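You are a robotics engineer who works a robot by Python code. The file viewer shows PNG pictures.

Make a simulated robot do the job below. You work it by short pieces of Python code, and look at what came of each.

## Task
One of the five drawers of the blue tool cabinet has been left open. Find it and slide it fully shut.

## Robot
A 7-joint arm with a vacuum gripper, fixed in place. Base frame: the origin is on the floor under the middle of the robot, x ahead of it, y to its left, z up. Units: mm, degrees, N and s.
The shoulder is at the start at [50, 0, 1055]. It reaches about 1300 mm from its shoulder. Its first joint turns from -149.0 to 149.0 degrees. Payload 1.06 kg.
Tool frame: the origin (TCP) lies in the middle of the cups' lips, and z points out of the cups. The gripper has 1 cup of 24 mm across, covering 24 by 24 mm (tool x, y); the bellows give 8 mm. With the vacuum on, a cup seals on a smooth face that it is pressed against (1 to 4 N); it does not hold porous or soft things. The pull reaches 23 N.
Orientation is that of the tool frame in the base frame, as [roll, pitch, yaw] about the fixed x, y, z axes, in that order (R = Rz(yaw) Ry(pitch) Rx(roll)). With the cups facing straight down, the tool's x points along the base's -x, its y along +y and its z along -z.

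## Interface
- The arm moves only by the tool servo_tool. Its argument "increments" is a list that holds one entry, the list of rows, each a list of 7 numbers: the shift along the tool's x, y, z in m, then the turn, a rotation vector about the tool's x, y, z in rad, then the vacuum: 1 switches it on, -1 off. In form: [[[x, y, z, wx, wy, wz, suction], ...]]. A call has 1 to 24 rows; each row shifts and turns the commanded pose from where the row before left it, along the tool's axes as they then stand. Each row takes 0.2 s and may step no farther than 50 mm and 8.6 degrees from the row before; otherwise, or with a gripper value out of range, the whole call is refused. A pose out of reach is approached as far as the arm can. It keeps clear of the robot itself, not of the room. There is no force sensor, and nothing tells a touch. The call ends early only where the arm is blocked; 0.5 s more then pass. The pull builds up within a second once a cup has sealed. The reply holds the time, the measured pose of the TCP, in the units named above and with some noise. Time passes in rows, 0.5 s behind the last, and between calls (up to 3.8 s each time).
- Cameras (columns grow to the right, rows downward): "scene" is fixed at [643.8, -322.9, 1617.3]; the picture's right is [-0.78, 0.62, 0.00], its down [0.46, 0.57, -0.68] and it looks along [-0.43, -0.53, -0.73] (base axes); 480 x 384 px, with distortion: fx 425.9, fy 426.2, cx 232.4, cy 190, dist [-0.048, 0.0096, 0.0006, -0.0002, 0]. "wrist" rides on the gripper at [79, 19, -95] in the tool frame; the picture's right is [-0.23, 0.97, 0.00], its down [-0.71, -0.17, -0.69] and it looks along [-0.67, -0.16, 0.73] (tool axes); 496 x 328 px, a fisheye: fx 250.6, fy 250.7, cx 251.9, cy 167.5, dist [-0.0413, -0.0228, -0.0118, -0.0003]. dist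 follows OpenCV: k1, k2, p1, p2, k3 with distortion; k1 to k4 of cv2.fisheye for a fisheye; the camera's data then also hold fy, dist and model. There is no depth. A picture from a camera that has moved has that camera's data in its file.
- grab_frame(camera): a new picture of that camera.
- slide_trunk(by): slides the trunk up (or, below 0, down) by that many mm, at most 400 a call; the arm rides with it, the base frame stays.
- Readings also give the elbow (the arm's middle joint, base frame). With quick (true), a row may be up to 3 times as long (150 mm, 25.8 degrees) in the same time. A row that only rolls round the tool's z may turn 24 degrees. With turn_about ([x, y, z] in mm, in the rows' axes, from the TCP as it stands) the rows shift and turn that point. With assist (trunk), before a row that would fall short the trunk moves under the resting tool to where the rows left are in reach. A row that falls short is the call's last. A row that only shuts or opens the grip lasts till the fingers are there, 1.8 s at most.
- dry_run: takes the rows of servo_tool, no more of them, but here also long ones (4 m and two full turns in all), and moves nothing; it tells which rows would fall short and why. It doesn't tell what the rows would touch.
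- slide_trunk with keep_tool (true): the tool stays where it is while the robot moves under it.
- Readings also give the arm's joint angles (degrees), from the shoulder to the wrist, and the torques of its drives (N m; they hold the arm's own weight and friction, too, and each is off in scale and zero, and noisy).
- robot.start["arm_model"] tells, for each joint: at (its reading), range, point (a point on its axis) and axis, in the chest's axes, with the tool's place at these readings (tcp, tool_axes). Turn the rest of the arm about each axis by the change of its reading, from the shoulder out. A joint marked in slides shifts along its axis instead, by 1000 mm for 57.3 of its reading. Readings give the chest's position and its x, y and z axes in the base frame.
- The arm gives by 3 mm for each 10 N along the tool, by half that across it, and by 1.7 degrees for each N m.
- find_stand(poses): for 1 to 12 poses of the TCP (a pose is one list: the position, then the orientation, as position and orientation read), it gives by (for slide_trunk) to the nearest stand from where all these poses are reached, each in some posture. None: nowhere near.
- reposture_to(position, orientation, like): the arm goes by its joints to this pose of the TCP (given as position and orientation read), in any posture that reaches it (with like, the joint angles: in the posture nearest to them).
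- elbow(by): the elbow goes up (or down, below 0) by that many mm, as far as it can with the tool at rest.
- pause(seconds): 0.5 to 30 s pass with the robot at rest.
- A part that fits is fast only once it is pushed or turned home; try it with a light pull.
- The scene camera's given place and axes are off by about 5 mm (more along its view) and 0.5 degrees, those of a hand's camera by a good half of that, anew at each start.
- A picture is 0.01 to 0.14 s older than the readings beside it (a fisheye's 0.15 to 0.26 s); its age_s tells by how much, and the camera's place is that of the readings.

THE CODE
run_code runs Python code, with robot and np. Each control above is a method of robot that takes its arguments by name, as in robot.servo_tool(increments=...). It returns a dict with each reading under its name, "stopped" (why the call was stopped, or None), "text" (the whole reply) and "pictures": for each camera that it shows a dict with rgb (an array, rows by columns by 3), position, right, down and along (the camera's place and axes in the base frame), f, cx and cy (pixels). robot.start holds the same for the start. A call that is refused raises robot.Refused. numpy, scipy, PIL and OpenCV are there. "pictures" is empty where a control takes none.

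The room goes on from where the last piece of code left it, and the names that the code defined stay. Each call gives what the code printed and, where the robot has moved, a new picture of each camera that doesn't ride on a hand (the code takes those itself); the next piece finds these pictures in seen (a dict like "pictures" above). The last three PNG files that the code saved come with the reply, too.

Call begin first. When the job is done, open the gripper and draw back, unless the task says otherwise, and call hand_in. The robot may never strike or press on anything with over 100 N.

Request:
begin()

```text
The code runs in /workdir/runs/start0.
time: 0.0
position: [-50.9, -615.4, 1093.5]
orientation: [180.0, 0.0, -180.0]
joint angles: [99.3, 110.4, 5.3, 5.3, 0.0, -110.4, -99.3]
joint torques: [-0.45, 12.58, 10.55, 14.41, -0.05, 0.54, 0.04]
elbow: [-34.5, -522.2, 1251.9]
trunk travel left (down, up): [-550.0, 160.0]
chest position: [0.1, -0.1, 1054.3]
chest axes: [[1.0, 0.0002, 0.0], [-0.0002, 1.0, 0.0001], [0.0, -0.0001, 1.0]]
at 0 s; pictures: scene
```

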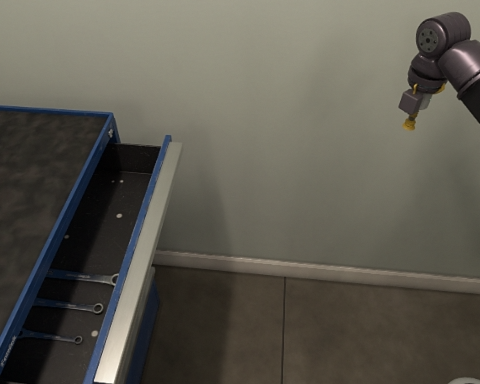

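```python
import numpy as np, cv2
from PIL import Image
s=robot.start
for k,v in s.items():
    if k not in('pictures',): print(k,v)
for k,p in s['pictures'].items():
    print(k,{a:b for a,b in p.items() if a!='rgb'})
r=robot.grab_frame(camera='wrist')
print(r['text'])
p=r['pictures']['wrist']
print({a:b for a,b in p.items() if a!='rgb'})
Image.fromarray(p['rgb']).resize((992,656),Image.LANCZOS).save('w.png')
Image.fromarray(s['pictures']['scene']['rgb']).resize((1440,1152),Image.LANCZOS).save('s.png')
```

```text
stopped None
text time: 0.0
position: [-50.9, -615.4, 1093.5]
orientation: [180.0, 0.0, -180.0]
joint angles: [99.3, 110.4, 5.3, 5.3, 0.0, -110.4, -99.3]
joint torques: [-0.45, 12.58, 10.55, 14.41, -0.05, 0.54, 0.04]
elbow: [-34.5, -522.2, 1251.9]
trunk travel left (down, up): [-550.0, 160.0]
chest position: [0.1, -0.1, 1054.3]
chest axes: [[1.0, 0.0002, 0.0], [-0.0002, 1.0, 0.0001], [0.0, -0.0001, 1.0]]
time 0.0
position [-50.9, -615.4, 1093.5]
orientation [180.0, 0.0, -180.0]
joint angles [99.3, 110.4, 5.3, 5.3, 0.0, -110.4, -99.3]
joint torques [-0.45, 12.58, 10.55, 14.41, -0.05, 0.54, 0.04]
elbow [-34.5, -522.2, 1251.9]
trunk travel left (down, up) [-550.0, 160.0]
chest position [0.1, -0.1, 1054.3]
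chest axes [[1.0, 0.0002, 0.0], [-0.0002, 1.0, 0.0001], [0.0, -0.0001, 1.0]]
arm_model {'at': [99.31, 110.37, 5.34, 5.33, 0.0, -110.37, -99.31], 'range': [[-147.0, 147.0], [38.0, 138.0], [0.0, 18.0], [0.0, 18.0], [-164.0, 164.0], [-115.0, 115.0], [-172.0, 172.0]], 'point': [[50.0, 0.1, -129.9], [50.0, 0.1, 0.1], [-18.6, -419.1, 157.8], [-35.8, -523.7, 197.2], [-35.8, -523.7, 197.2], [-50.9, -616.3, 232.0], [-50.9, -616.3, 167.0]], 'axis': [[0.0, -0.0001, -1.0], [-0.9868, 0.1617, 0.0], [-0.1516, -0.9251, 0.3482], [-0.1516, -0.9251, 0.3482], [-0.1516, -0.9251, 0.3482], [-0.9868, 0.1617, 0.0001], [-0.0001, 0.0, -1.0]], 'slides': [False, False, True, True, False, False, False], 'tcp': [-51.0, -616.3, 39.0], 'tool_axes': [[-1.0, 0.0, 0.0001], [0.0, 1.0, 0.0], [-0.0001, 0.0, -1.0]]}
scene {'position': array([ 643.8, -322.9, 1617.3]), 'right': array([-0.7807,  0.6249,  0.    ]), 'down': array([ 0.4567,  0.5706, -0.6826]), 'along': array([-0.4265, -0.5329, -0.7308]), 'f': 425.9, 'cx': 232.4, 'cy': 190.0, 'fy': 426.2, 'dist': array([-0.048 ,  0.0096,  0.0006, -0.0002,  0.    ]), 'model': 'radial', 'age_s': 0.096}
wrist {'position': array([-131. , -596.2, 1188.6]), 'right': array([ 0.2353,  0.9719, -0.0012]), 'down': array([ 0.708 , -0.1705,  0.6853]), 'along': array([ 0.6658, -0.1621, -0.7283]), 'f': 250.6, 'cx': 251.9, 'cy': 167.5, 'fy': 250.7, 'dist': array([-0.0413, -0.0228, -0.0118, -0.0003]), 'model': 'fisheye', 'age_s': 0.249}
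taken
{'position': array([-131. , -596.2, 1188.6]), 'right': array([ 0.2353,  0.9719, -0.0012]), 'down': array([ 0.708 , -0.1705,  0.6853]), 'along': array([ 0.6658, -0.1621, -0.7283]), 'f': 250.6, 'cx': 251.9, 'cy': 167.5, 'fy': 250.7, 'dist': array([-0.0413, -0.0228, -0.0118, -0.0003]), 'model': 'fisheye', 'age_s': 0.249}
at 0 s; pictures: w.png, s.png
```

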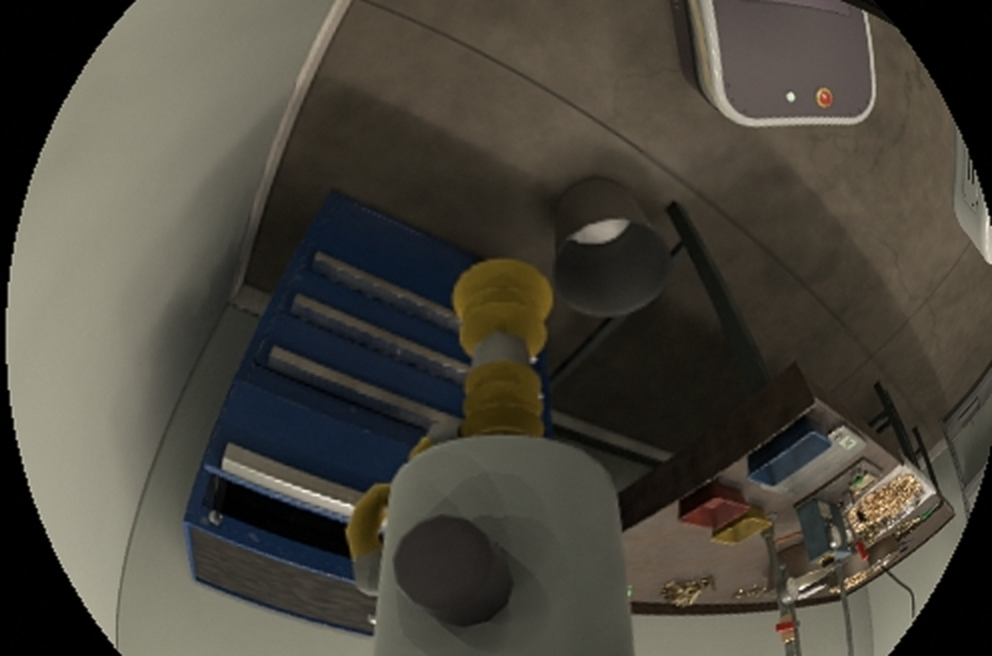

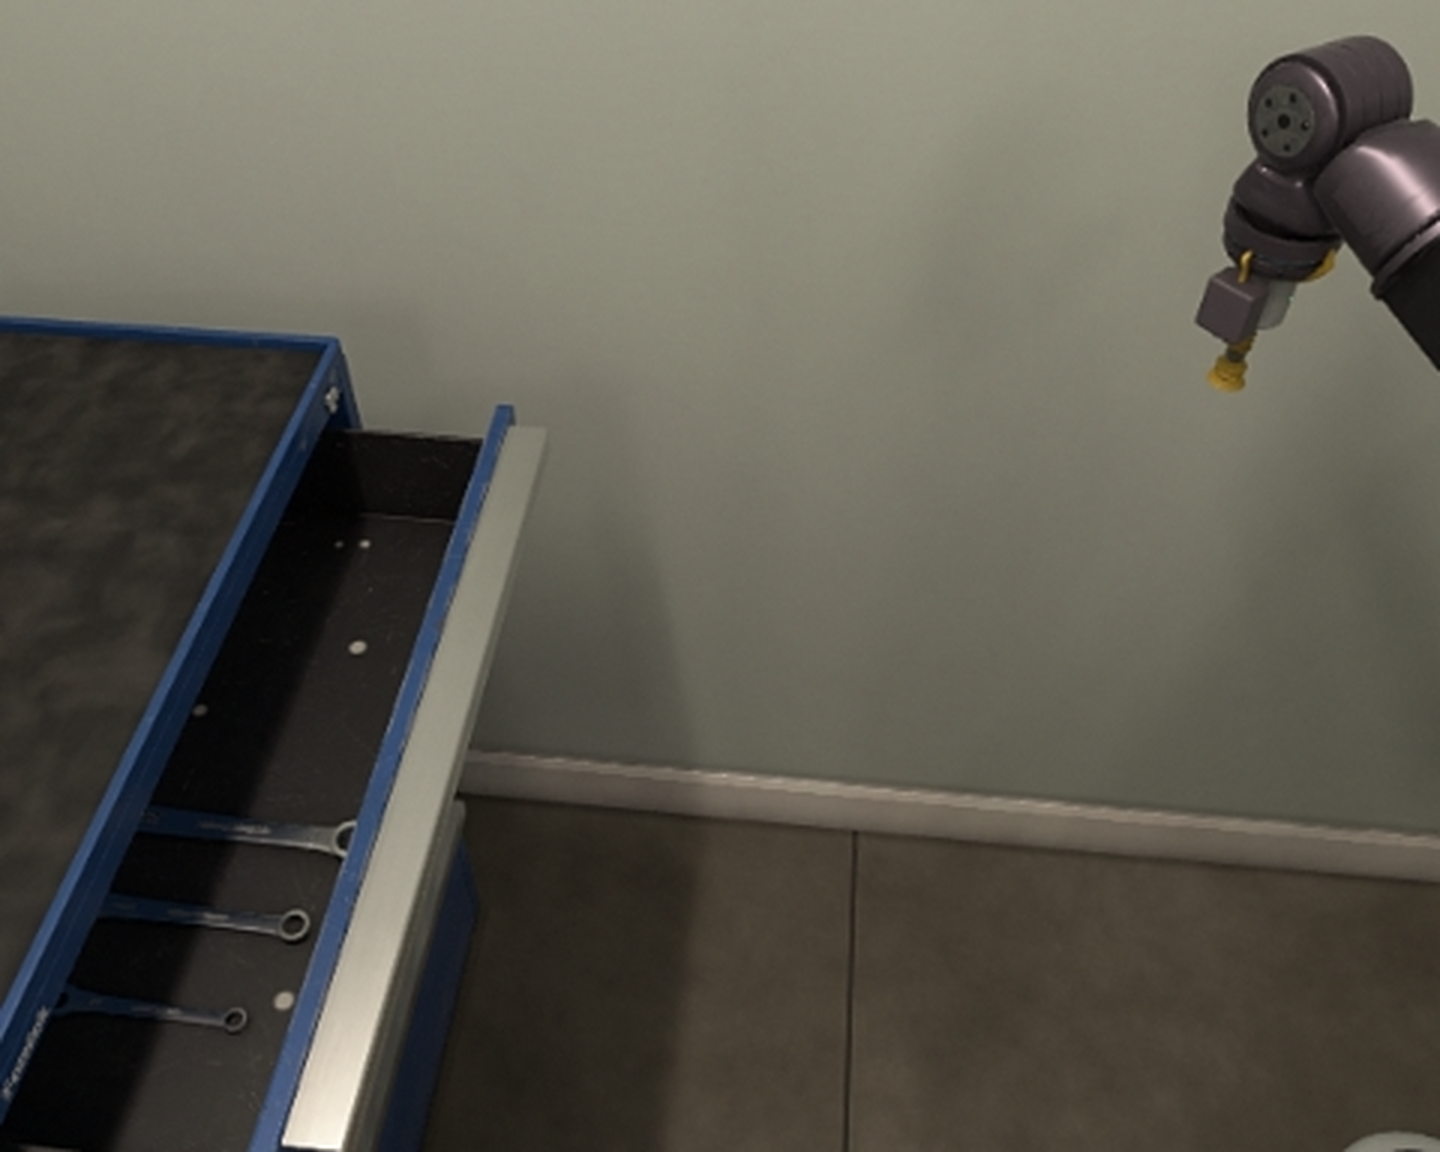

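```python
from scipy.spatial.transform import Rotation as Rot
def ray(p,u,v):
    K=np.array([[p['f'],0,p['cx']],[0,p['fy'],p['cy']],[0,0,1.]])
    pt=np.array([[[u,v]]],float)
    if p['model']=='fisheye':
        x=(u-p['cx'])/p['f']; y=(v-p['cy'])/p['fy']; td=np.hypot(x,y); k=p['dist']; t=td
        for i in range(30):
            f=t*(1+k[0]*t**2+k[1]*t**4+k[2]*t**6+k[3]*t**8)-td
            df=1+3*k[0]*t**2+5*k[1]*t**4+7*k[2]*t**6+9*k[3]*t**8
            t-=f/df
        d=np.array([np.sin(t)*x/max(td,1e-9),np.sin(t)*y/max(td,1e-9),np.cos(t)])
    else:
        n=cv2.undistortPoints(pt,K,np.array(p['dist']))[0,0]; d=np.array([n[0],n[1],1])
    d=d[0]*np.array(p['right'])+d[1]*np.array(p['down'])+d[2]*np.array(p['along'])
    return np.array(p['position'],float),d/np.linalg.norm(d)
def proj(p,X):
    X=np.atleast_2d(np.array(X,float))-p['position']
    c=np.stack([X@p['right'],X@p['down'],X@p['along']],1)
    if p['model']=='fisheye':
        r=np.hypot(c[:,0],c[:,1]); t=np.arctan2(r,c[:,2]); k=p['dist']
        td=t*(1+k[0]*t**2+k[1]*t**4+k[2]*t**6+k[3]*t**8)
        return np.stack([p['cx']+p['f']*td*c[:,0]/r,p['cy']+p['fy']*td*c[:,1]/r],1)
    K=np.array([[p['f'],0,p['cx']],[0,p['fy'],p['cy']],[0,0,1.]])
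    return cv2.projectPoints(c,np.zeros(3),np.zeros(3),K,np.array(p['dist']))[0][:,0]
def tri(rays):
    A=np.zeros((3,3));b=np.zeros(3)
    for o,d in rays:
        M=np.eye(3)-np.outer(d,d);A+=M;b+=M@o
    X=np.linalg.solve(A,b)
    return X,[round(float(np.linalg.norm(np.cross(X-o,d))),1) for o,d in rays]
def onz(p,u,v,z):
    o,d=ray(p,u,v);return o+d*(z-o[2])/d[2]
S0=s['pictures']['scene'];W0=p
def S(u,v,k=3):return ((u+.5)/k-.5,(v+.5)/k-.5)
np.set_printoptions(precision=1,suppress=True)
print('drawer corner',tri([ray(S0,*S(505,407)),ray(W0,*S(206,466,2))]))
print('cab corner',tri([ray(S0,*S(337,339)),ray(W0,*S(185,520,2))]))
print('handle corner',tri([ray(S0,*S(546,428)),ray(W0,*S(226,445,2))]))
print('lock',tri([ray(S0,*S(332,400)),ray(W0,*S(216,516,2))]))
for uv in [(470,793),(855,830),(1440,883),(845,1150)]: print(onz(S0,*S(*uv),0))
for uv in [(335,192),(490,257),(245,285),(355,0),(600,290)]: print('w',onz(W0,*S(*uv,2),0))
```

```text
drawer corner (array([  247.6, -1079.4,   920.5]), [2.1, 2.1])
cab corner (array([  334. , -1200. ,   960.7]), [3.3, 3.3])
handle corner (array([  231.2, -1040.1,   905.7]), [9.2, 9.2])
lock (array([  363.9, -1163.4,   933.3]), [3.0, 3.0])
[  249.4 -1361.3    -0. ]
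[-155.8 -955.7    0. ]
[-748.1 -361.9    0. ]
[ 165.6 -632.3    0. ]
w [  324.7 -1183.6     0. ]
w [ 646.3 -828.     0. ]
w [  531.8 -1640.8     0. ]
w [-164.2 -946.2    0. ]
w [ 839.  -532.6    0. ]
at 0 s; pictures: none, as the robot has not moved
```

```python
for name,z,pts in [('drawer top',920,[(505,407),(440,610),(350,870),(262,1150)]),('cab front edge',960,[(337,339),(150,720),(0,1030)]),('cab side',960,[(337,339),(0,320)]),('handle',905,[(546,428),(510,427),(283,1144),(343,1148)])]:
    P=np.array([onz(S0,*S(*uv),z) for uv in pts]);print(name,P)
    d=P[-1]-P[0];print(np.degrees(np.arctan2(d[1],d[0])),np.linalg.norm(d))
Image.fromarray(W0['rgb'][80:328,70:330]).resize((1300,1240),Image.BICUBIC).save('w.png')
```

```text
drawer top [[  245.9 -1082.9   920. ]
 [  407.7  -918.5   920. ]
 [  561.5  -768.8   920. ]
 [  679.5  -648.3   920. ]]
45.069693268220576 613.9407063294046
cab front edge [[  331.6 -1206.2   960. ]
 [  615.5  -919.7   960. ]
 [  761.2  -773.6   960. ]]
45.1933848711634 609.6928901813093
cab side [[  331.6 -1206.2   960. ]
 [  550.5 -1421.4   960. ]]
-44.50823430321203 307.01982229551754
handle [[  225.2 -1053.7   905. ]
 [  248.5 -1074.1   905. ]
 [  669.8  -651.1   905. ]
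 [  645.   -629.1   905. ]]
45.326653301967674 597.1368215987134
at 0 s; pictures: w.png
```

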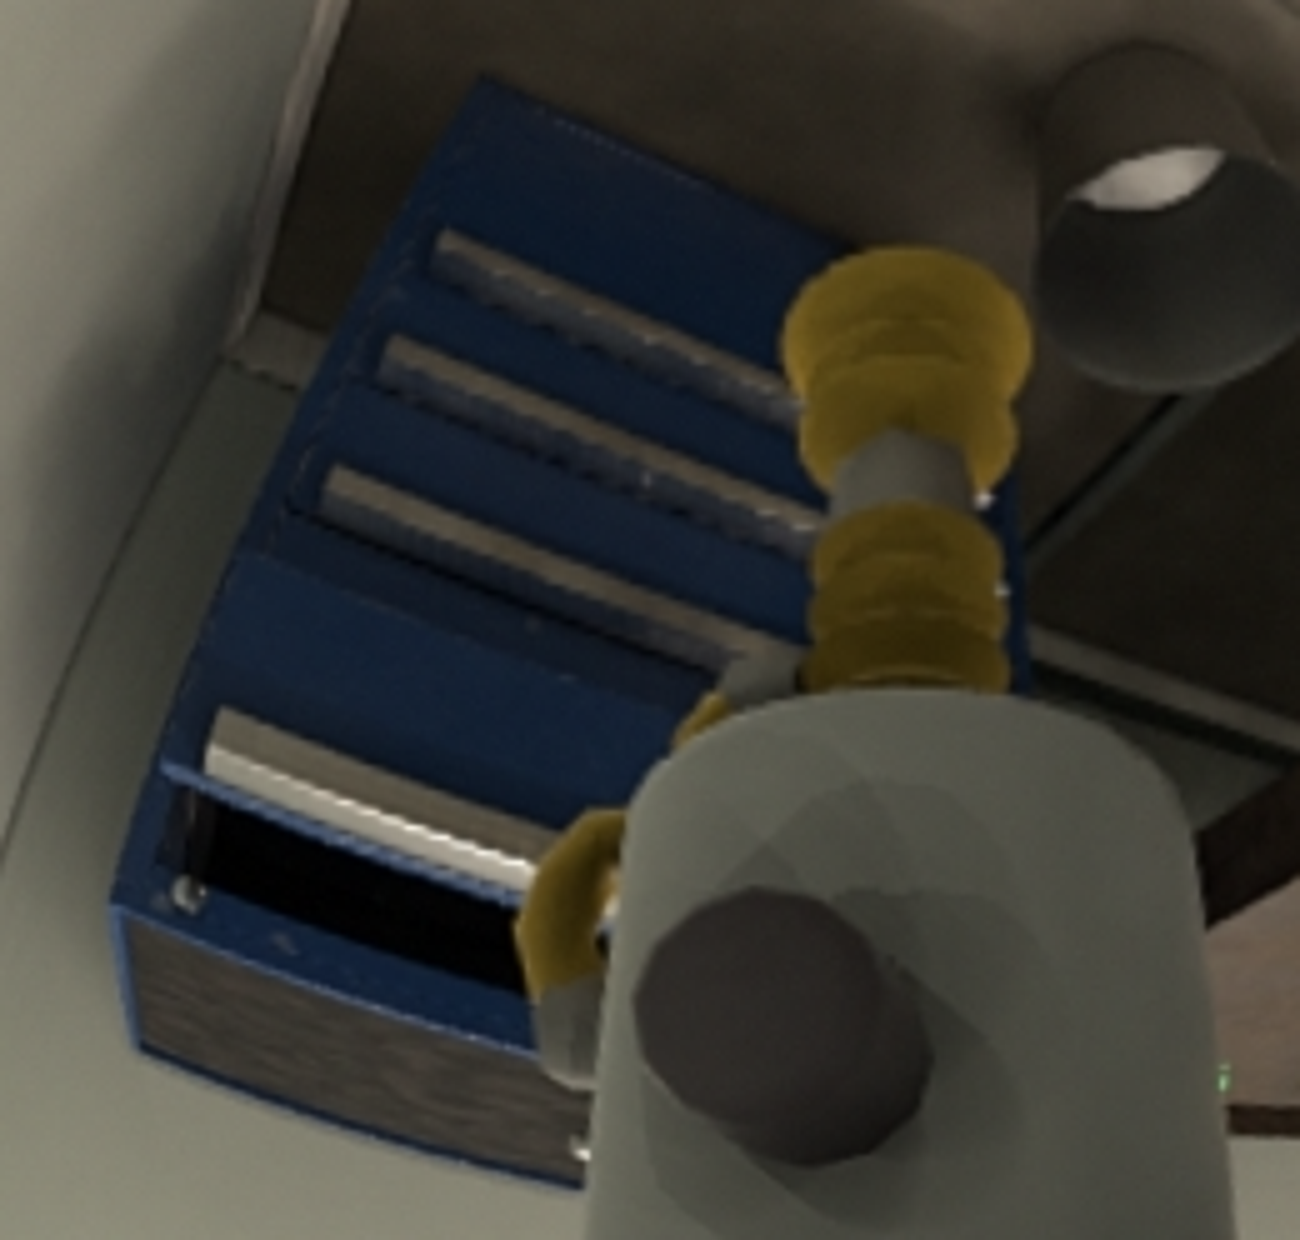

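```python
a=np.radians(45.15)
T=np.array([np.cos(a),np.sin(a),0]);N=np.array([-np.sin(a),np.cos(a),0]);Z=np.array([0,0,1.])
def C(t,n,z):return t*T+n*N+z*Z
def toC(X):X=np.array(X);return np.stack([X@T,X@N,X@Z],-1)
cur=dict(s)
def RR(r):return Rot.from_euler('xyz',r['orientation'],degrees=True).as_matrix()
def rows_to(p0,R0,p1,R1,step=30,ang=6,suc=-1):
    rv=Rot.from_matrix(R0.T@R1).as_rotvec()
    n=int(max(1,np.ceil(np.linalg.norm(p1-p0)/step),np.ceil(np.degrees(np.linalg.norm(rv))/ang)))
    out=[]
    for i in range(n):
        Ri=R0@Rot.from_rotvec(rv*i/n).as_matrix()
        out.append([float(x) for x in list(Ri.T@(p1-p0)/n/1000)+list(rv/n)]+[suc])
    return out
def Rtool(roll):
    z=-N;x=np.cos(np.radians(roll))*Z+np.sin(np.radians(roll))*T;return np.stack([x,np.cross(z,x),z],1)
for roll in (0,90,-90,180):
    rows=rows_to(np.array(cur['position']),RR(cur),C(-280,-640,1080),Rtool(roll),50,8)
    print(roll,len(rows))
    try:print(robot.dry_run(increments=[rows])['text'])
    except Exception as e:print(e)
print(proj(S0,W0['position'])*3,proj(S0,cur['position'])*3)
```

```text
0 19
would fall short: row 12, 13, 15, 16, 17, 18, 19 (row 12: joint 3, 4 at its end (1 is at the shoulder); short by 6.0 mm and 3.0 degrees; another posture of the arm reaches the last pose; with assist the robot looks for a place from which the rows are in reach)
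90 19
every row is in reach
-90 13
would fall short: row 13 (row 13: joint 7 at its end (1 is at the shoulder); short by 3.0 mm and 1.0 degrees; another posture of the arm reaches the last pose; with assist the robot looks for a place from which the rows are in reach)
180 13
every row is in reach
[[1387.6  224.6]] [[1241.9  378.2]]
at 0 s; pictures: scene
```

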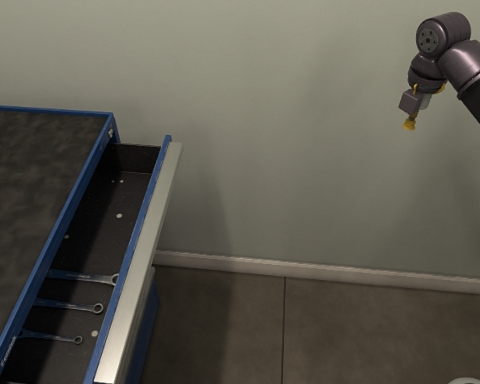

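```python
from scipy.optimize import least_squares
am=s['arm_model'];Q0=np.array(am['at']);RG=np.array(am['range'])
def fk(q,chest=np.array([0,0,1054.3])):
    M=np.eye(4)
    for i in range(7):
        ax=np.array(am['axis'][i]);ax/=np.linalg.norm(ax);pt=np.array(am['point'][i]);d=np.radians(q[i]-Q0[i]);E=np.eye(4)
        if am['slides'][i]:E[:3,3]=ax*d*1000
        else:
            R=Rot.from_rotvec(ax*d).as_matrix();E[:3,:3]=R;E[:3,3]=pt-R@pt
        M=M@E
    return M[:3,:3]@np.array(am['tcp'])+M[:3,3]+chest,M[:3,:3]@np.array(am['tool_axes']).T
def ik(P,R,q0,chest=np.array([0,0,1054.3])):
    def f(q):
        p,r=fk(q,chest);return np.r_[p-P,Rot.from_matrix(r.T@R).as_rotvec()*300,(q[2]-q[3])]
    o=least_squares(f,q0);return o.x,round(o.cost,2)
for roll in (0,90,180,-90):
    for seed in ([80,90,5,5,70,40,0],[80,90,5,5,-70,-40,0]):
        q=np.array(seed,float);print('roll',roll)
        for P in (C(-280,-700,1080),C(-280,-850,820),C(-280,-940,820),C(-280,-1090,820)):
            q,c=ik(P,Rtool(roll),q);print('  ',q,c)
```

```text
roll 0
   [ 78.6  92.6   2.5   2.5  86.2 -33.9  94.6] 0.0
   [ 71.8  71.4   7.3   7.3 122.2 -32.3  53.4] 0.0
   [ 68.8  73.2   9.5   9.5 123.1 -28.9  53.4] 0.0
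   [ 65.   75.7  13.4  13.4 124.1 -24.5  53.4] 0.0
roll 0
   [ 78.6  92.6   2.5   2.5 -93.9  33.9 -85.4] 0.0
   [  71.8   71.4    7.3    7.3  -57.9   32.3 -126.6] 0.0
   [  68.8   73.2    9.5    9.5  -56.9   28.9 -126.6] 0.0
   [  65.    75.7   13.4   13.4  -55.9   24.5 -126.6] 0.0
roll 90
   [ 78.6  92.6   2.5   2.5  86.2 -33.9   4.6] 0.0
   [ 71.8  71.4   7.3   7.3 122.1 -32.3 -36.6] 0.0
   [ 68.8  73.2   9.5   9.5 123.1 -28.9 -36.6] 0.0
   [ 65.   75.7  13.4  13.4 124.1 -24.5 -36.6] 0.0
roll 90
   [ 78.6  92.6   2.5   2.5  86.2 -33.9   4.6] 0.0
   [ 71.8  71.4   7.3   7.3 122.1 -32.3 -36.6] 0.0
   [ 68.8  73.2   9.5   9.5 123.1 -28.9 -36.6] 0.0
   [ 65.   75.7  13.4  13.4 124.1 -24.5 -36.6] 0.0
roll 180
   [ 78.6  92.6   2.5   2.5  86.1 -33.9 -85.3] 0.0
   [  71.8   71.4    7.3    7.3  122.1  -32.3 -126.6] 0.0
   [  68.8   73.2    9.5    9.5  123.   -28.9 -126.6] 0.0
   [  65.    75.7   13.4   13.4  124.1  -24.5 -126.6] 0.0
roll 180
   [ 78.6  92.6   2.5   2.5 -93.9  33.9  94.7] 0.0
   [ 71.8  71.4   7.3   7.3 -57.9  32.3  53.4] 0.0
   [ 68.8  73.2   9.5   9.5 -57.   28.9  53.4] 0.0
   [ 65.   75.7  13.4  13.4 -55.9  24.5  53.4] 0.0
roll -90
   [ 78.6  92.6   2.5   2.5 -93.9  33.9   4.7] 0.0
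   [ 71.7  71.4   7.3   7.3 -57.9  32.3 -36.6] 0.0
   [ 68.7  73.2   9.5   9.5 -56.9  28.9 -36.6] 0.0
   [ 65.   75.7  13.4  13.4 -55.9  24.5 -36.6] 0.0
roll -90
   [ 78.6  92.6   2.5   2.5 -93.9  33.9   4.7] 0.0
   [ 71.7  71.4   7.3   7.3 -57.9  32.3 -36.6] 0.0
   [ 68.7  73.2   9.5   9.5 -56.9  28.9 -36.6] 0.0
   [ 65.   75.7  13.4  13.4 -55.9  24.5 -36.6] 0.0
at 0 s; pictures: none, as the robot has not moved
```

```python
cmdP=np.array(cur['position'],float);cmdR=RR(cur)
def go(P,R=None,step=30,ang=6,suc=-1,verbose=True):
    global cur,cmdP,cmdR
    if R is None:R=cmdR
    rows=rows_to(np.array(cur['position'],float),RR(cur),P,R,step,ang,suc) if False else rows_to(cmdP,cmdR,P,R,step,ang,suc)
    for i in range(0,len(rows),24):
        r=robot.servo_tool(increments=[rows[i:i+24]]);cur=r
        if r['stopped']:
            print('STOPPED',r['text']);cmdP=np.array(r['position'],float);cmdR=RR(r);return r
    cmdP=P.copy();cmdR=R.copy()
    if verbose:print('t',r['time'],'C',toC(r['position']),'ori',r['orientation'],'q',r['joint angles'],'tau',r['joint torques'])
    return r
def wr(name='w.png',k=2):
    p=robot.grab_frame(camera='wrist')['pictures']['wrist']
    Image.fromarray(p['rgb']).resize((496*k,328*k),Image.BICUBIC).save(name);return p
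r=go(C(-280,-700,1080),Rtool(90));print(r['text'])
W1=wr('w1.png',3)
r=go(C(-280,-700,1080),Rtool(0))
robot.pause(seconds=0.5)
W2=wr('w2.png',3)
```

```text
t 6.1 C [-280.7 -701.  1079.7] ori [90.1, 0.1, 45.4] q [78.8, 92.6, 2.6, 2.6, 86.1, -34.3, 4.6] tau [-0.22, 12.09, 0.88, 3.3, 0.51, 0.5, 0.05]
time: 6.1
position: [299.0, -693.4, 1079.7]
orientation: [90.1, 0.1, 45.4]
joint angles: [78.8, 92.6, 2.6, 2.6, 86.1, -34.3, 4.6]
joint torques: [-0.22, 12.09, 0.88, 3.3, 0.51, 0.5, 0.05]
elbow: [141.8, -459.5, 1074.3]
joints allow a turn about the tool's z of: [160.0, -170.0]
trunk travel left (down, up): [-550.0, 160.0]
chest position: [0.0, -0.1, 1054.3]
chest axes: [[1.0, 0.0, 0.0001], [0.0, 1.0, 0.0001], [-0.0001, -0.0001, 1.0]]
t 9.6 C [-280.3 -701.3 1079.9] ori [-119.1, -89.5, -105.6] q [78.6, 92.6, 2.5, 2.5, 85.8, -33.8, 95.3] tau [-1.04, 12.16, 0.53, 3.07, 0.34, 0.59, 0.08]
at 10 s; pictures: scene, w1.png, w2.png
```

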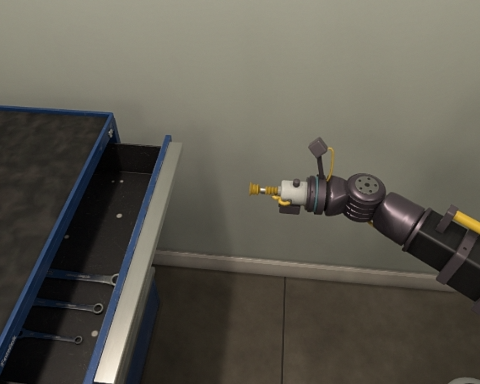

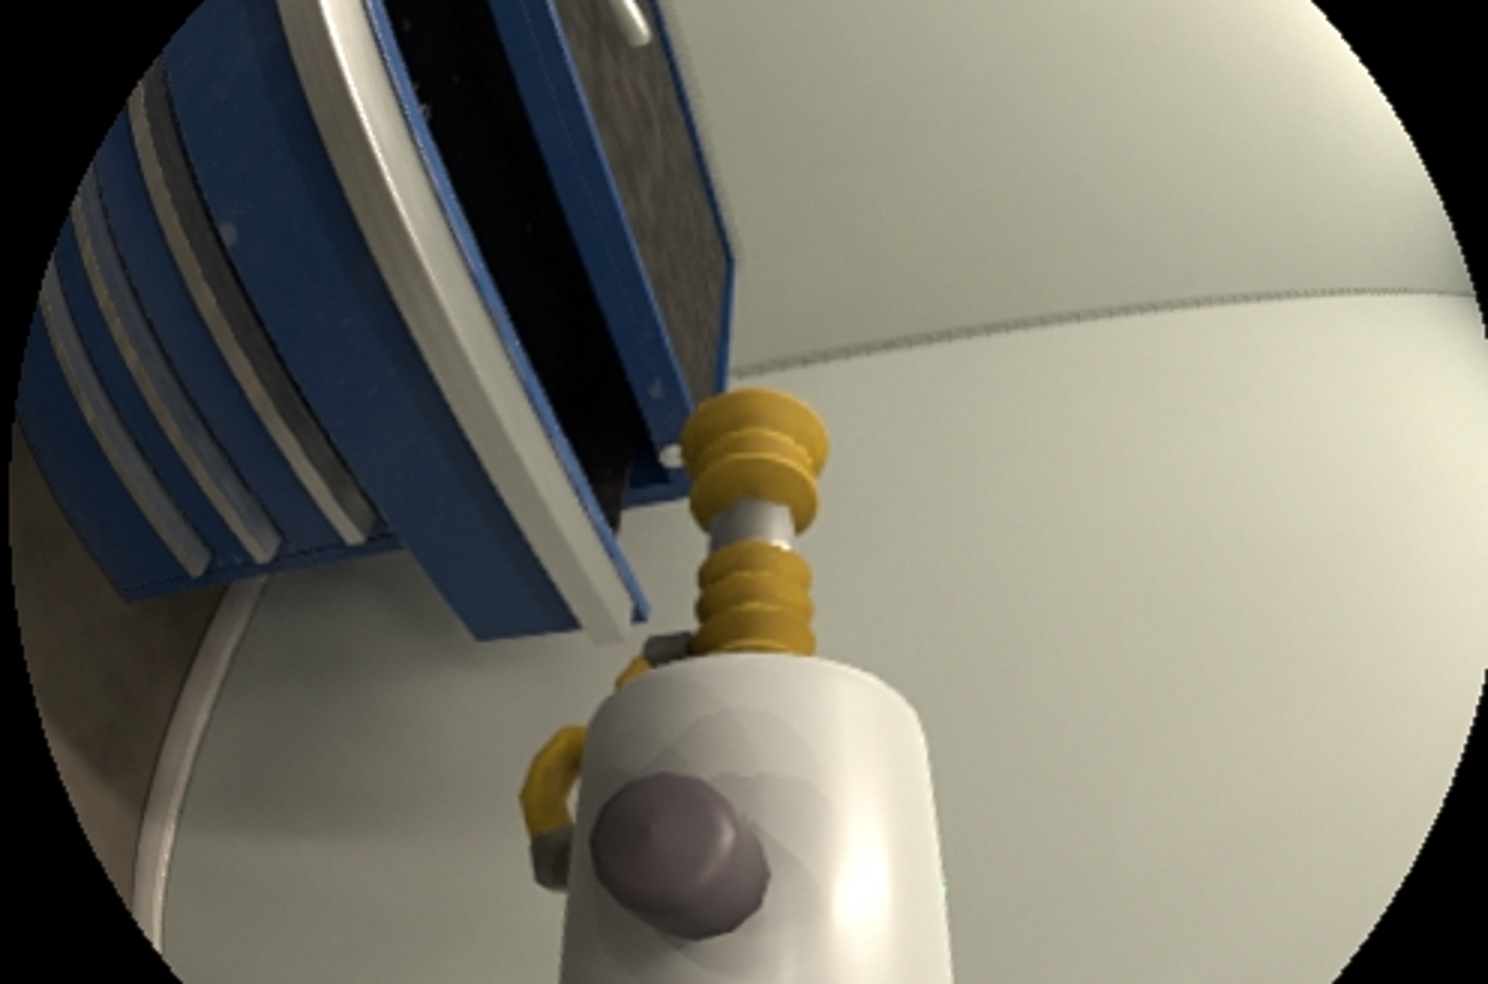

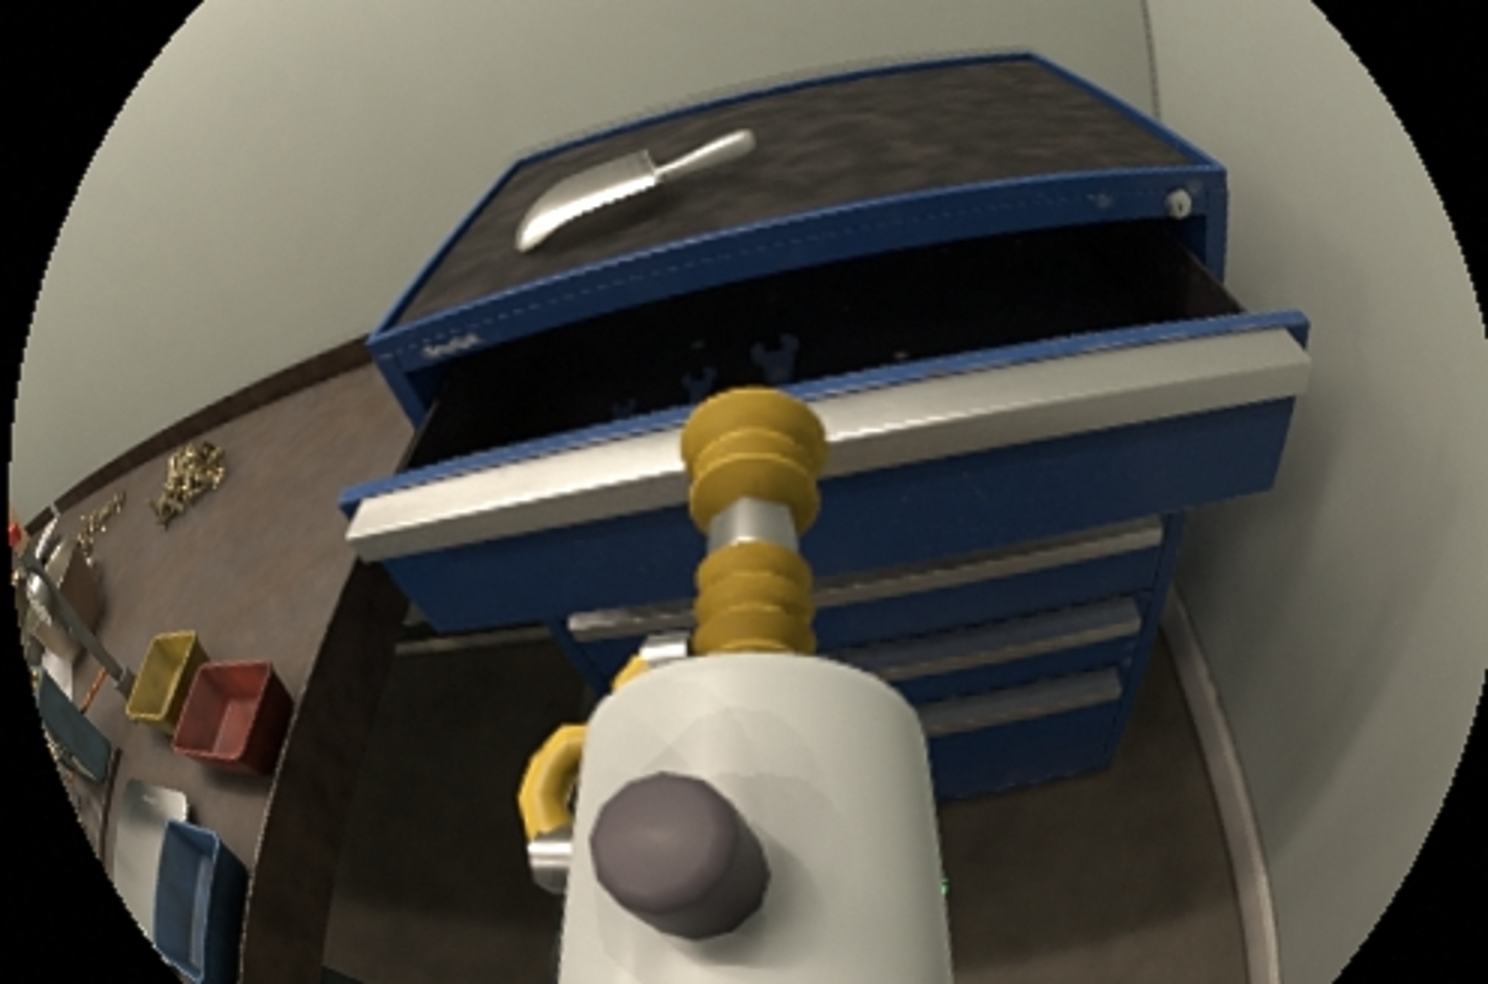

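```python
def tt(name,*obs):
    X,e=tri([ray(p,*S(u,v)) for p,u,v in obs]);print(name,toC(X),e);return X
tt('dr top R',(W2,1308,320),(W1,649,618),(S0,513,406))
tt('dr bot R',(W2,1272,488),(W1,476,640))
tt('handle top R',(W2,1310,360),(W1,628,638),(S0,546,428))
tt('handle bot R',(W2,1305,392),(W1,597,644))
tt('cab top R',(W2,1226,168),(S0,338,339))
tt('lock',(W2,1180,204),(W1,672,456),(S0,332,400))
tt('cab bot',(W2,1110,767),(W1,127,601))
r=go(C(-400,-740,900),Rtool(0));robot.pause(seconds=0.5)
W3=wr('w3.png',3)
r=go(C(-160,-740,900),Rtool(0));robot.pause(seconds=0.5)
W4=wr('w4.png',3)
```

```text
dr top R [-587.2 -929.1  929.8] [3.1, 1.8, 1.7]
dr bot R [-611.5 -951.7  762.5] [0.4, 0.4]
handle top R [-567.1 -897.5  924.8] [2.1, 1.4, 1.1]
handle bot R [-577.4 -905.3  895.8] [0.3, 0.3]
cab top R [ -610.8 -1078.5   972.2] [3.2, 3.2]
lock [ -564.1 -1076.6   942.9] [4.3, 2.7, 1.9]
cab bot [ -658.2 -1143.5  -148.2] [1.7, 1.7]
t 12.1 C [-401.1 -742.5  900.9] ori [-90.0, -90.0, -134.7] q [85.3, 77.1, 6.0, 6.1, 104.6, -42.2, 70.8] tau [-0.73, 14.5, -8.53, -6.67, 0.41, 0.34, 0.12]
t 14.9 C [-159.6 -739.5  900.3] ori [-118.3, -89.8, -106.5] q [65.7, 74.3, 2.5, 2.5, 125.4, -25.9, 51.8] tau [-0.18, 11.67, -9.69, -7.91, 0.17, -0.22, 0.11]
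at 15 s; pictures: scene, w3.png, w4.png
```

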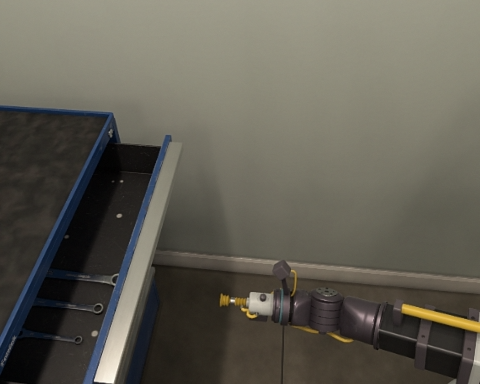

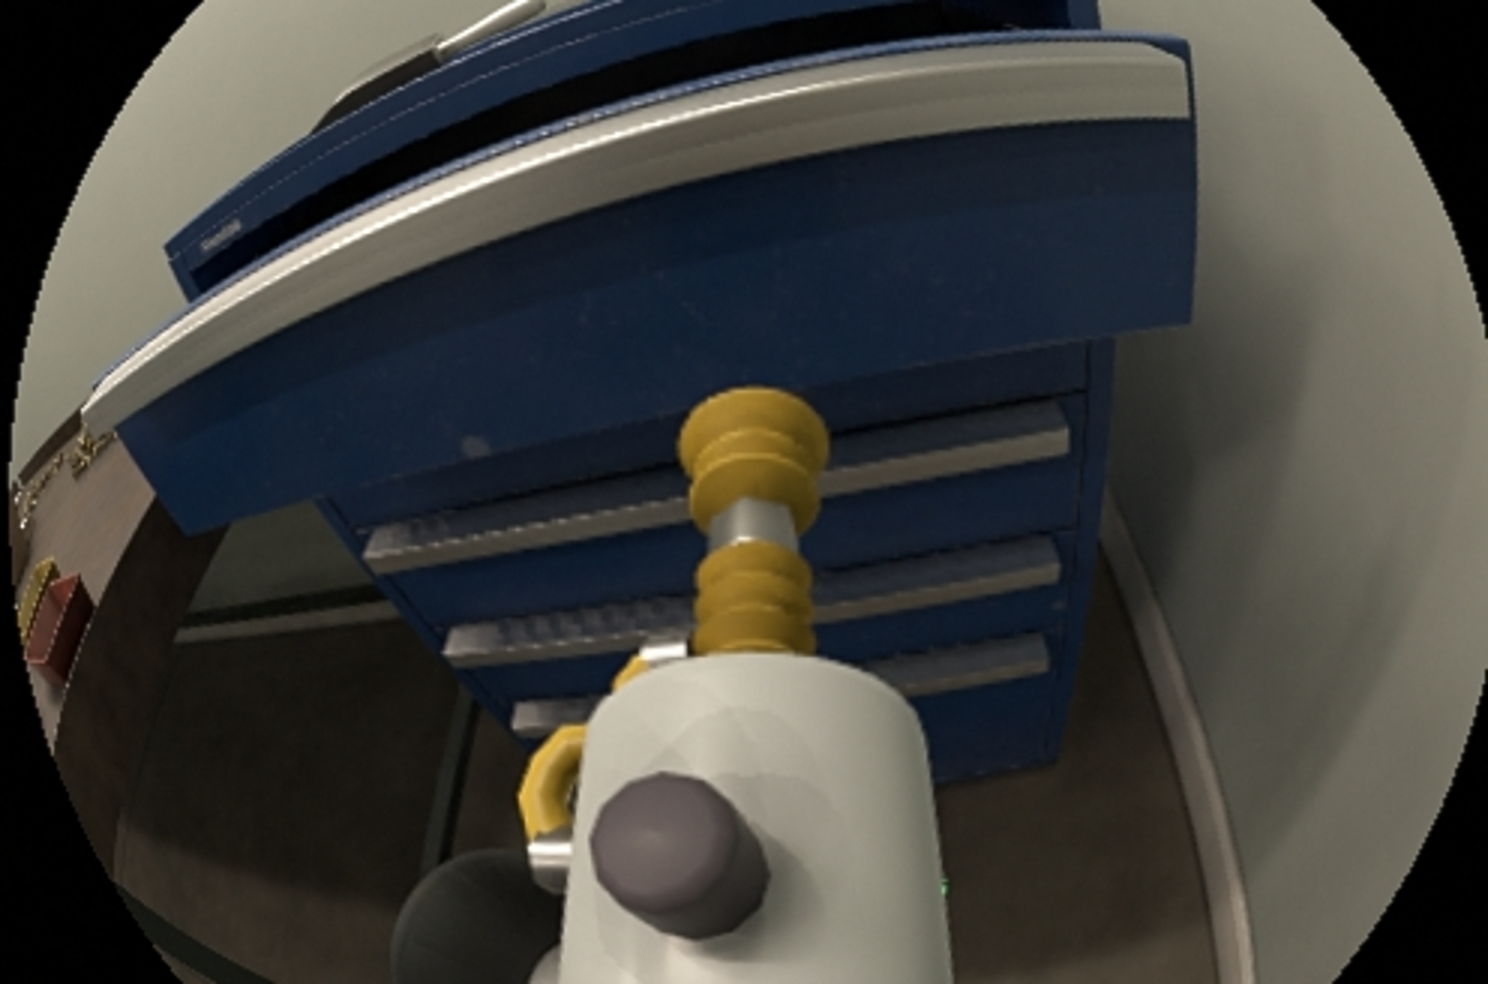

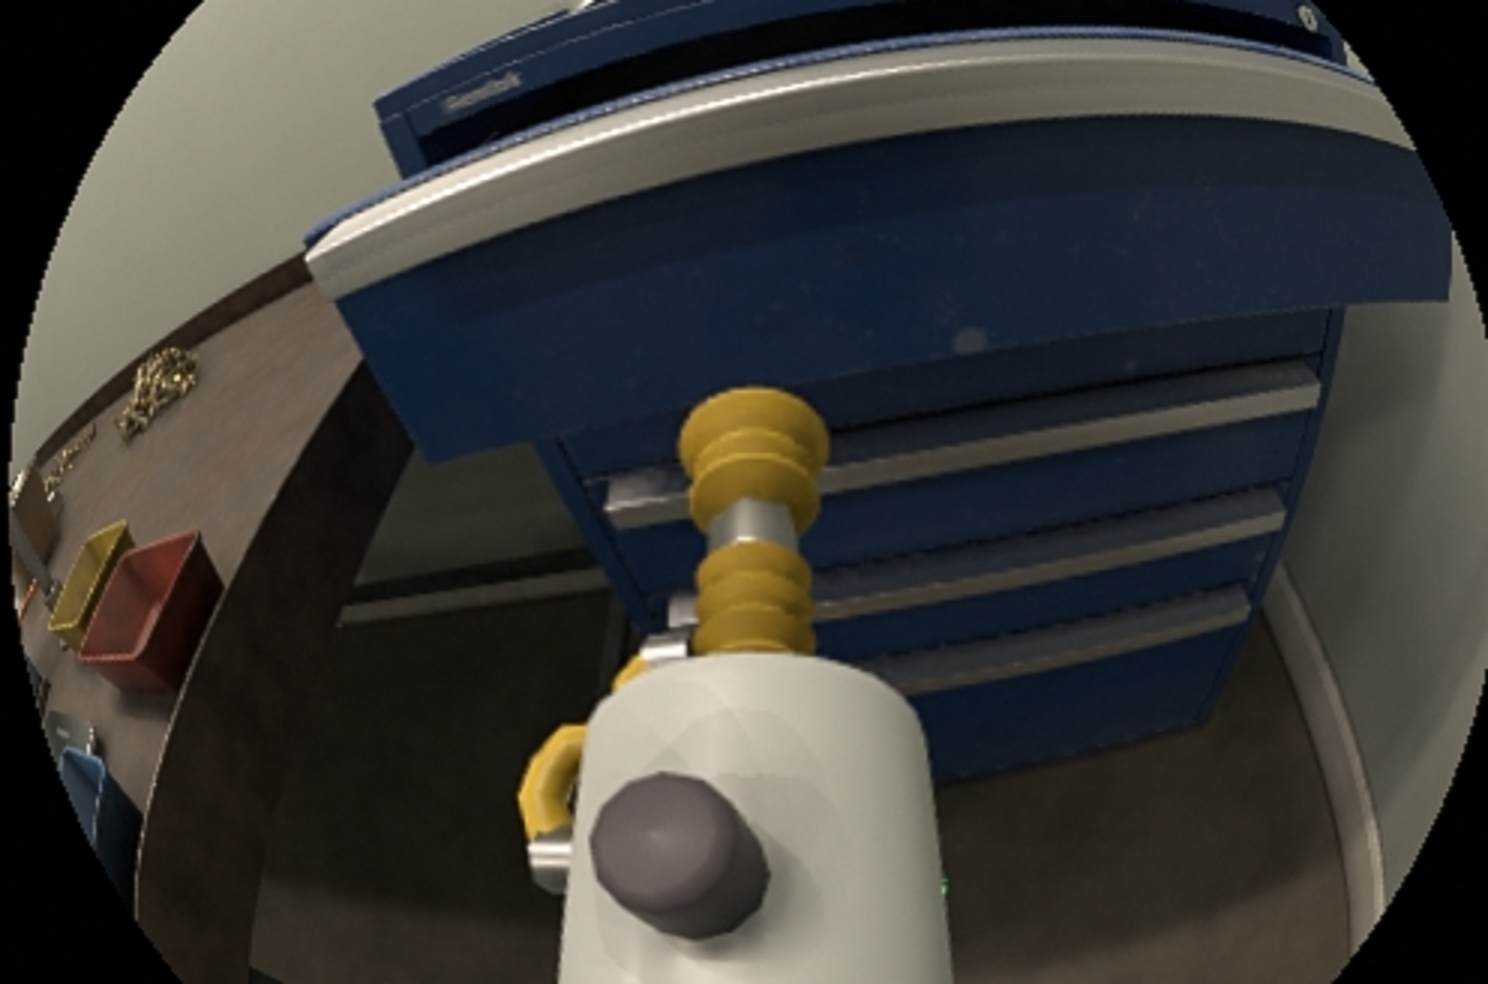

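```python
tt('dr top R',(W2,1308,320),(W1,649,618),(W3,1189,41))
tt('dr top L',(W2,341,502),(W4,305,241),(W3,92,387))
tt('dr bot R',(W2,1272,488),(W1,476,640),(W3,1191,323),(W4,1447,299))
tt('dr bot L',(W2,440,631),(W3,188,536),(W4,431,463))
tt('spot',(W1,229,235),(W3,474,446),(W4,969,341))
tt('handle bot R',(W2,1305,392),(W1,597,644),(W3,1188,118))
tt('handle bot L',(W2,361,562),(W3,96,437),(W4,331,300))
tt('cab top L',(W2,368,338),(W3,164,246),(W4,373,104))
tt('lock',(W2,1180,204),(W1,672,456),(W4,1308,17))
tt('logo',(W2,452,347),(W3,221,236),(W4,482,93))
tt('h3 bot R',(W2,1161,543),(W3,1069,452),(W4,1317,404),(W1,347,545))
tt('h3 bot L',(W2,576,641),(W3,377,574),(W4,616,529))
tt('h4 bot R',(W2,1139,632),(W3,1059,580),(W4,1282,528),(W1,257,562))
tt('d3 top R',(W3,1085,390),(W4,1321,354))
tt('d3 top L',(W3,353,530),(W4,585,483))
tt('cab bot',(W2,1110,767),(W1,127,601),(W3,1057,762),(W4,1208,722))
```

```text
dr top R [-592.9 -933.7  928.8] [0.7, 2.9, 2.6]
dr top L [  43.4 -926.5  931.5] [2.8, 1.9, 1.6]
dr bot R [-588.9 -928.2  788.2] [2.0, 5.6, 1.1, 2.8]
dr bot L [  43.2 -926.5  790.9] [2.1, 1.5, 0.6]
spot [-230.2 -923.4  797.4] [1.3, 0.9, 0.6]
handle bot R [-568.3 -897.1  902.9] [1.4, 1.9, 1.2]
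handle bot L [  22.3 -893.6  906.9] [1.3, 0.4, 1.4]
cab top L [   71.9 -1084.7   972.1] [3.7, 2.7, 1.3]
lock [ -561.2 -1070.    946.9] [3.0, 5.4, 2.6]
logo [   -5.7 -1074.7   945.9] [1.7, 0.8, 1.1]
h3 bot R [ -565.5 -1044.4   610.9] [2.9, 0.6, 3.0, 6.3]
h3 bot L [   23.  -1046.8   611.1] [1.3, 0.9, 0.6]
h4 bot R [ -565.6 -1045.7   461.1] [3.0, 0.9, 3.5, 6.8]
d3 top R [ -588.9 -1076.1   640.4] [0.5, 0.5]
d3 top L [   39.1 -1069.1   645.6] [2.0, 2.0]
cab bot [ -615.3 -1082.9    -6.8] [5.1, 8.2, 0.2, 5.0]
at 15 s; pictures: none, as the robot has not moved
```

```python
go(C(-274,-800,840),step=25)
go(C(-274,-907,840),step=15);robot.pause(seconds=0.5)
W5=wr('w5.png',3)
S5=robot.grab_frame(camera='scene')['pictures']['scene']
Image.fromarray(S5['rgb']).resize((1440,1152),Image.BICUBIC).save('s.png')
```

```text
t 17.1 C [-274.  -801.5  840.4] ori [-105.3, -89.8, -119.6] q [73.2, 71.8, 5.9, 5.9, 119.9, -33.4, 55.6] tau [0.09, 14.19, -10.99, -9.19, 0.25, 0.09, 0.12]
t 19.2 C [-274.7 -907.6  841.3] ori [-111.0, -89.8, -113.7] q [69.3, 74.0, 8.5, 8.5, 121.1, -29.0, 55.6] tau [-0.41, 15.66, -10.23, -8.53, 0.34, -0.01, 0.0]
at 20 s; pictures: scene, w5.png, s.png
```

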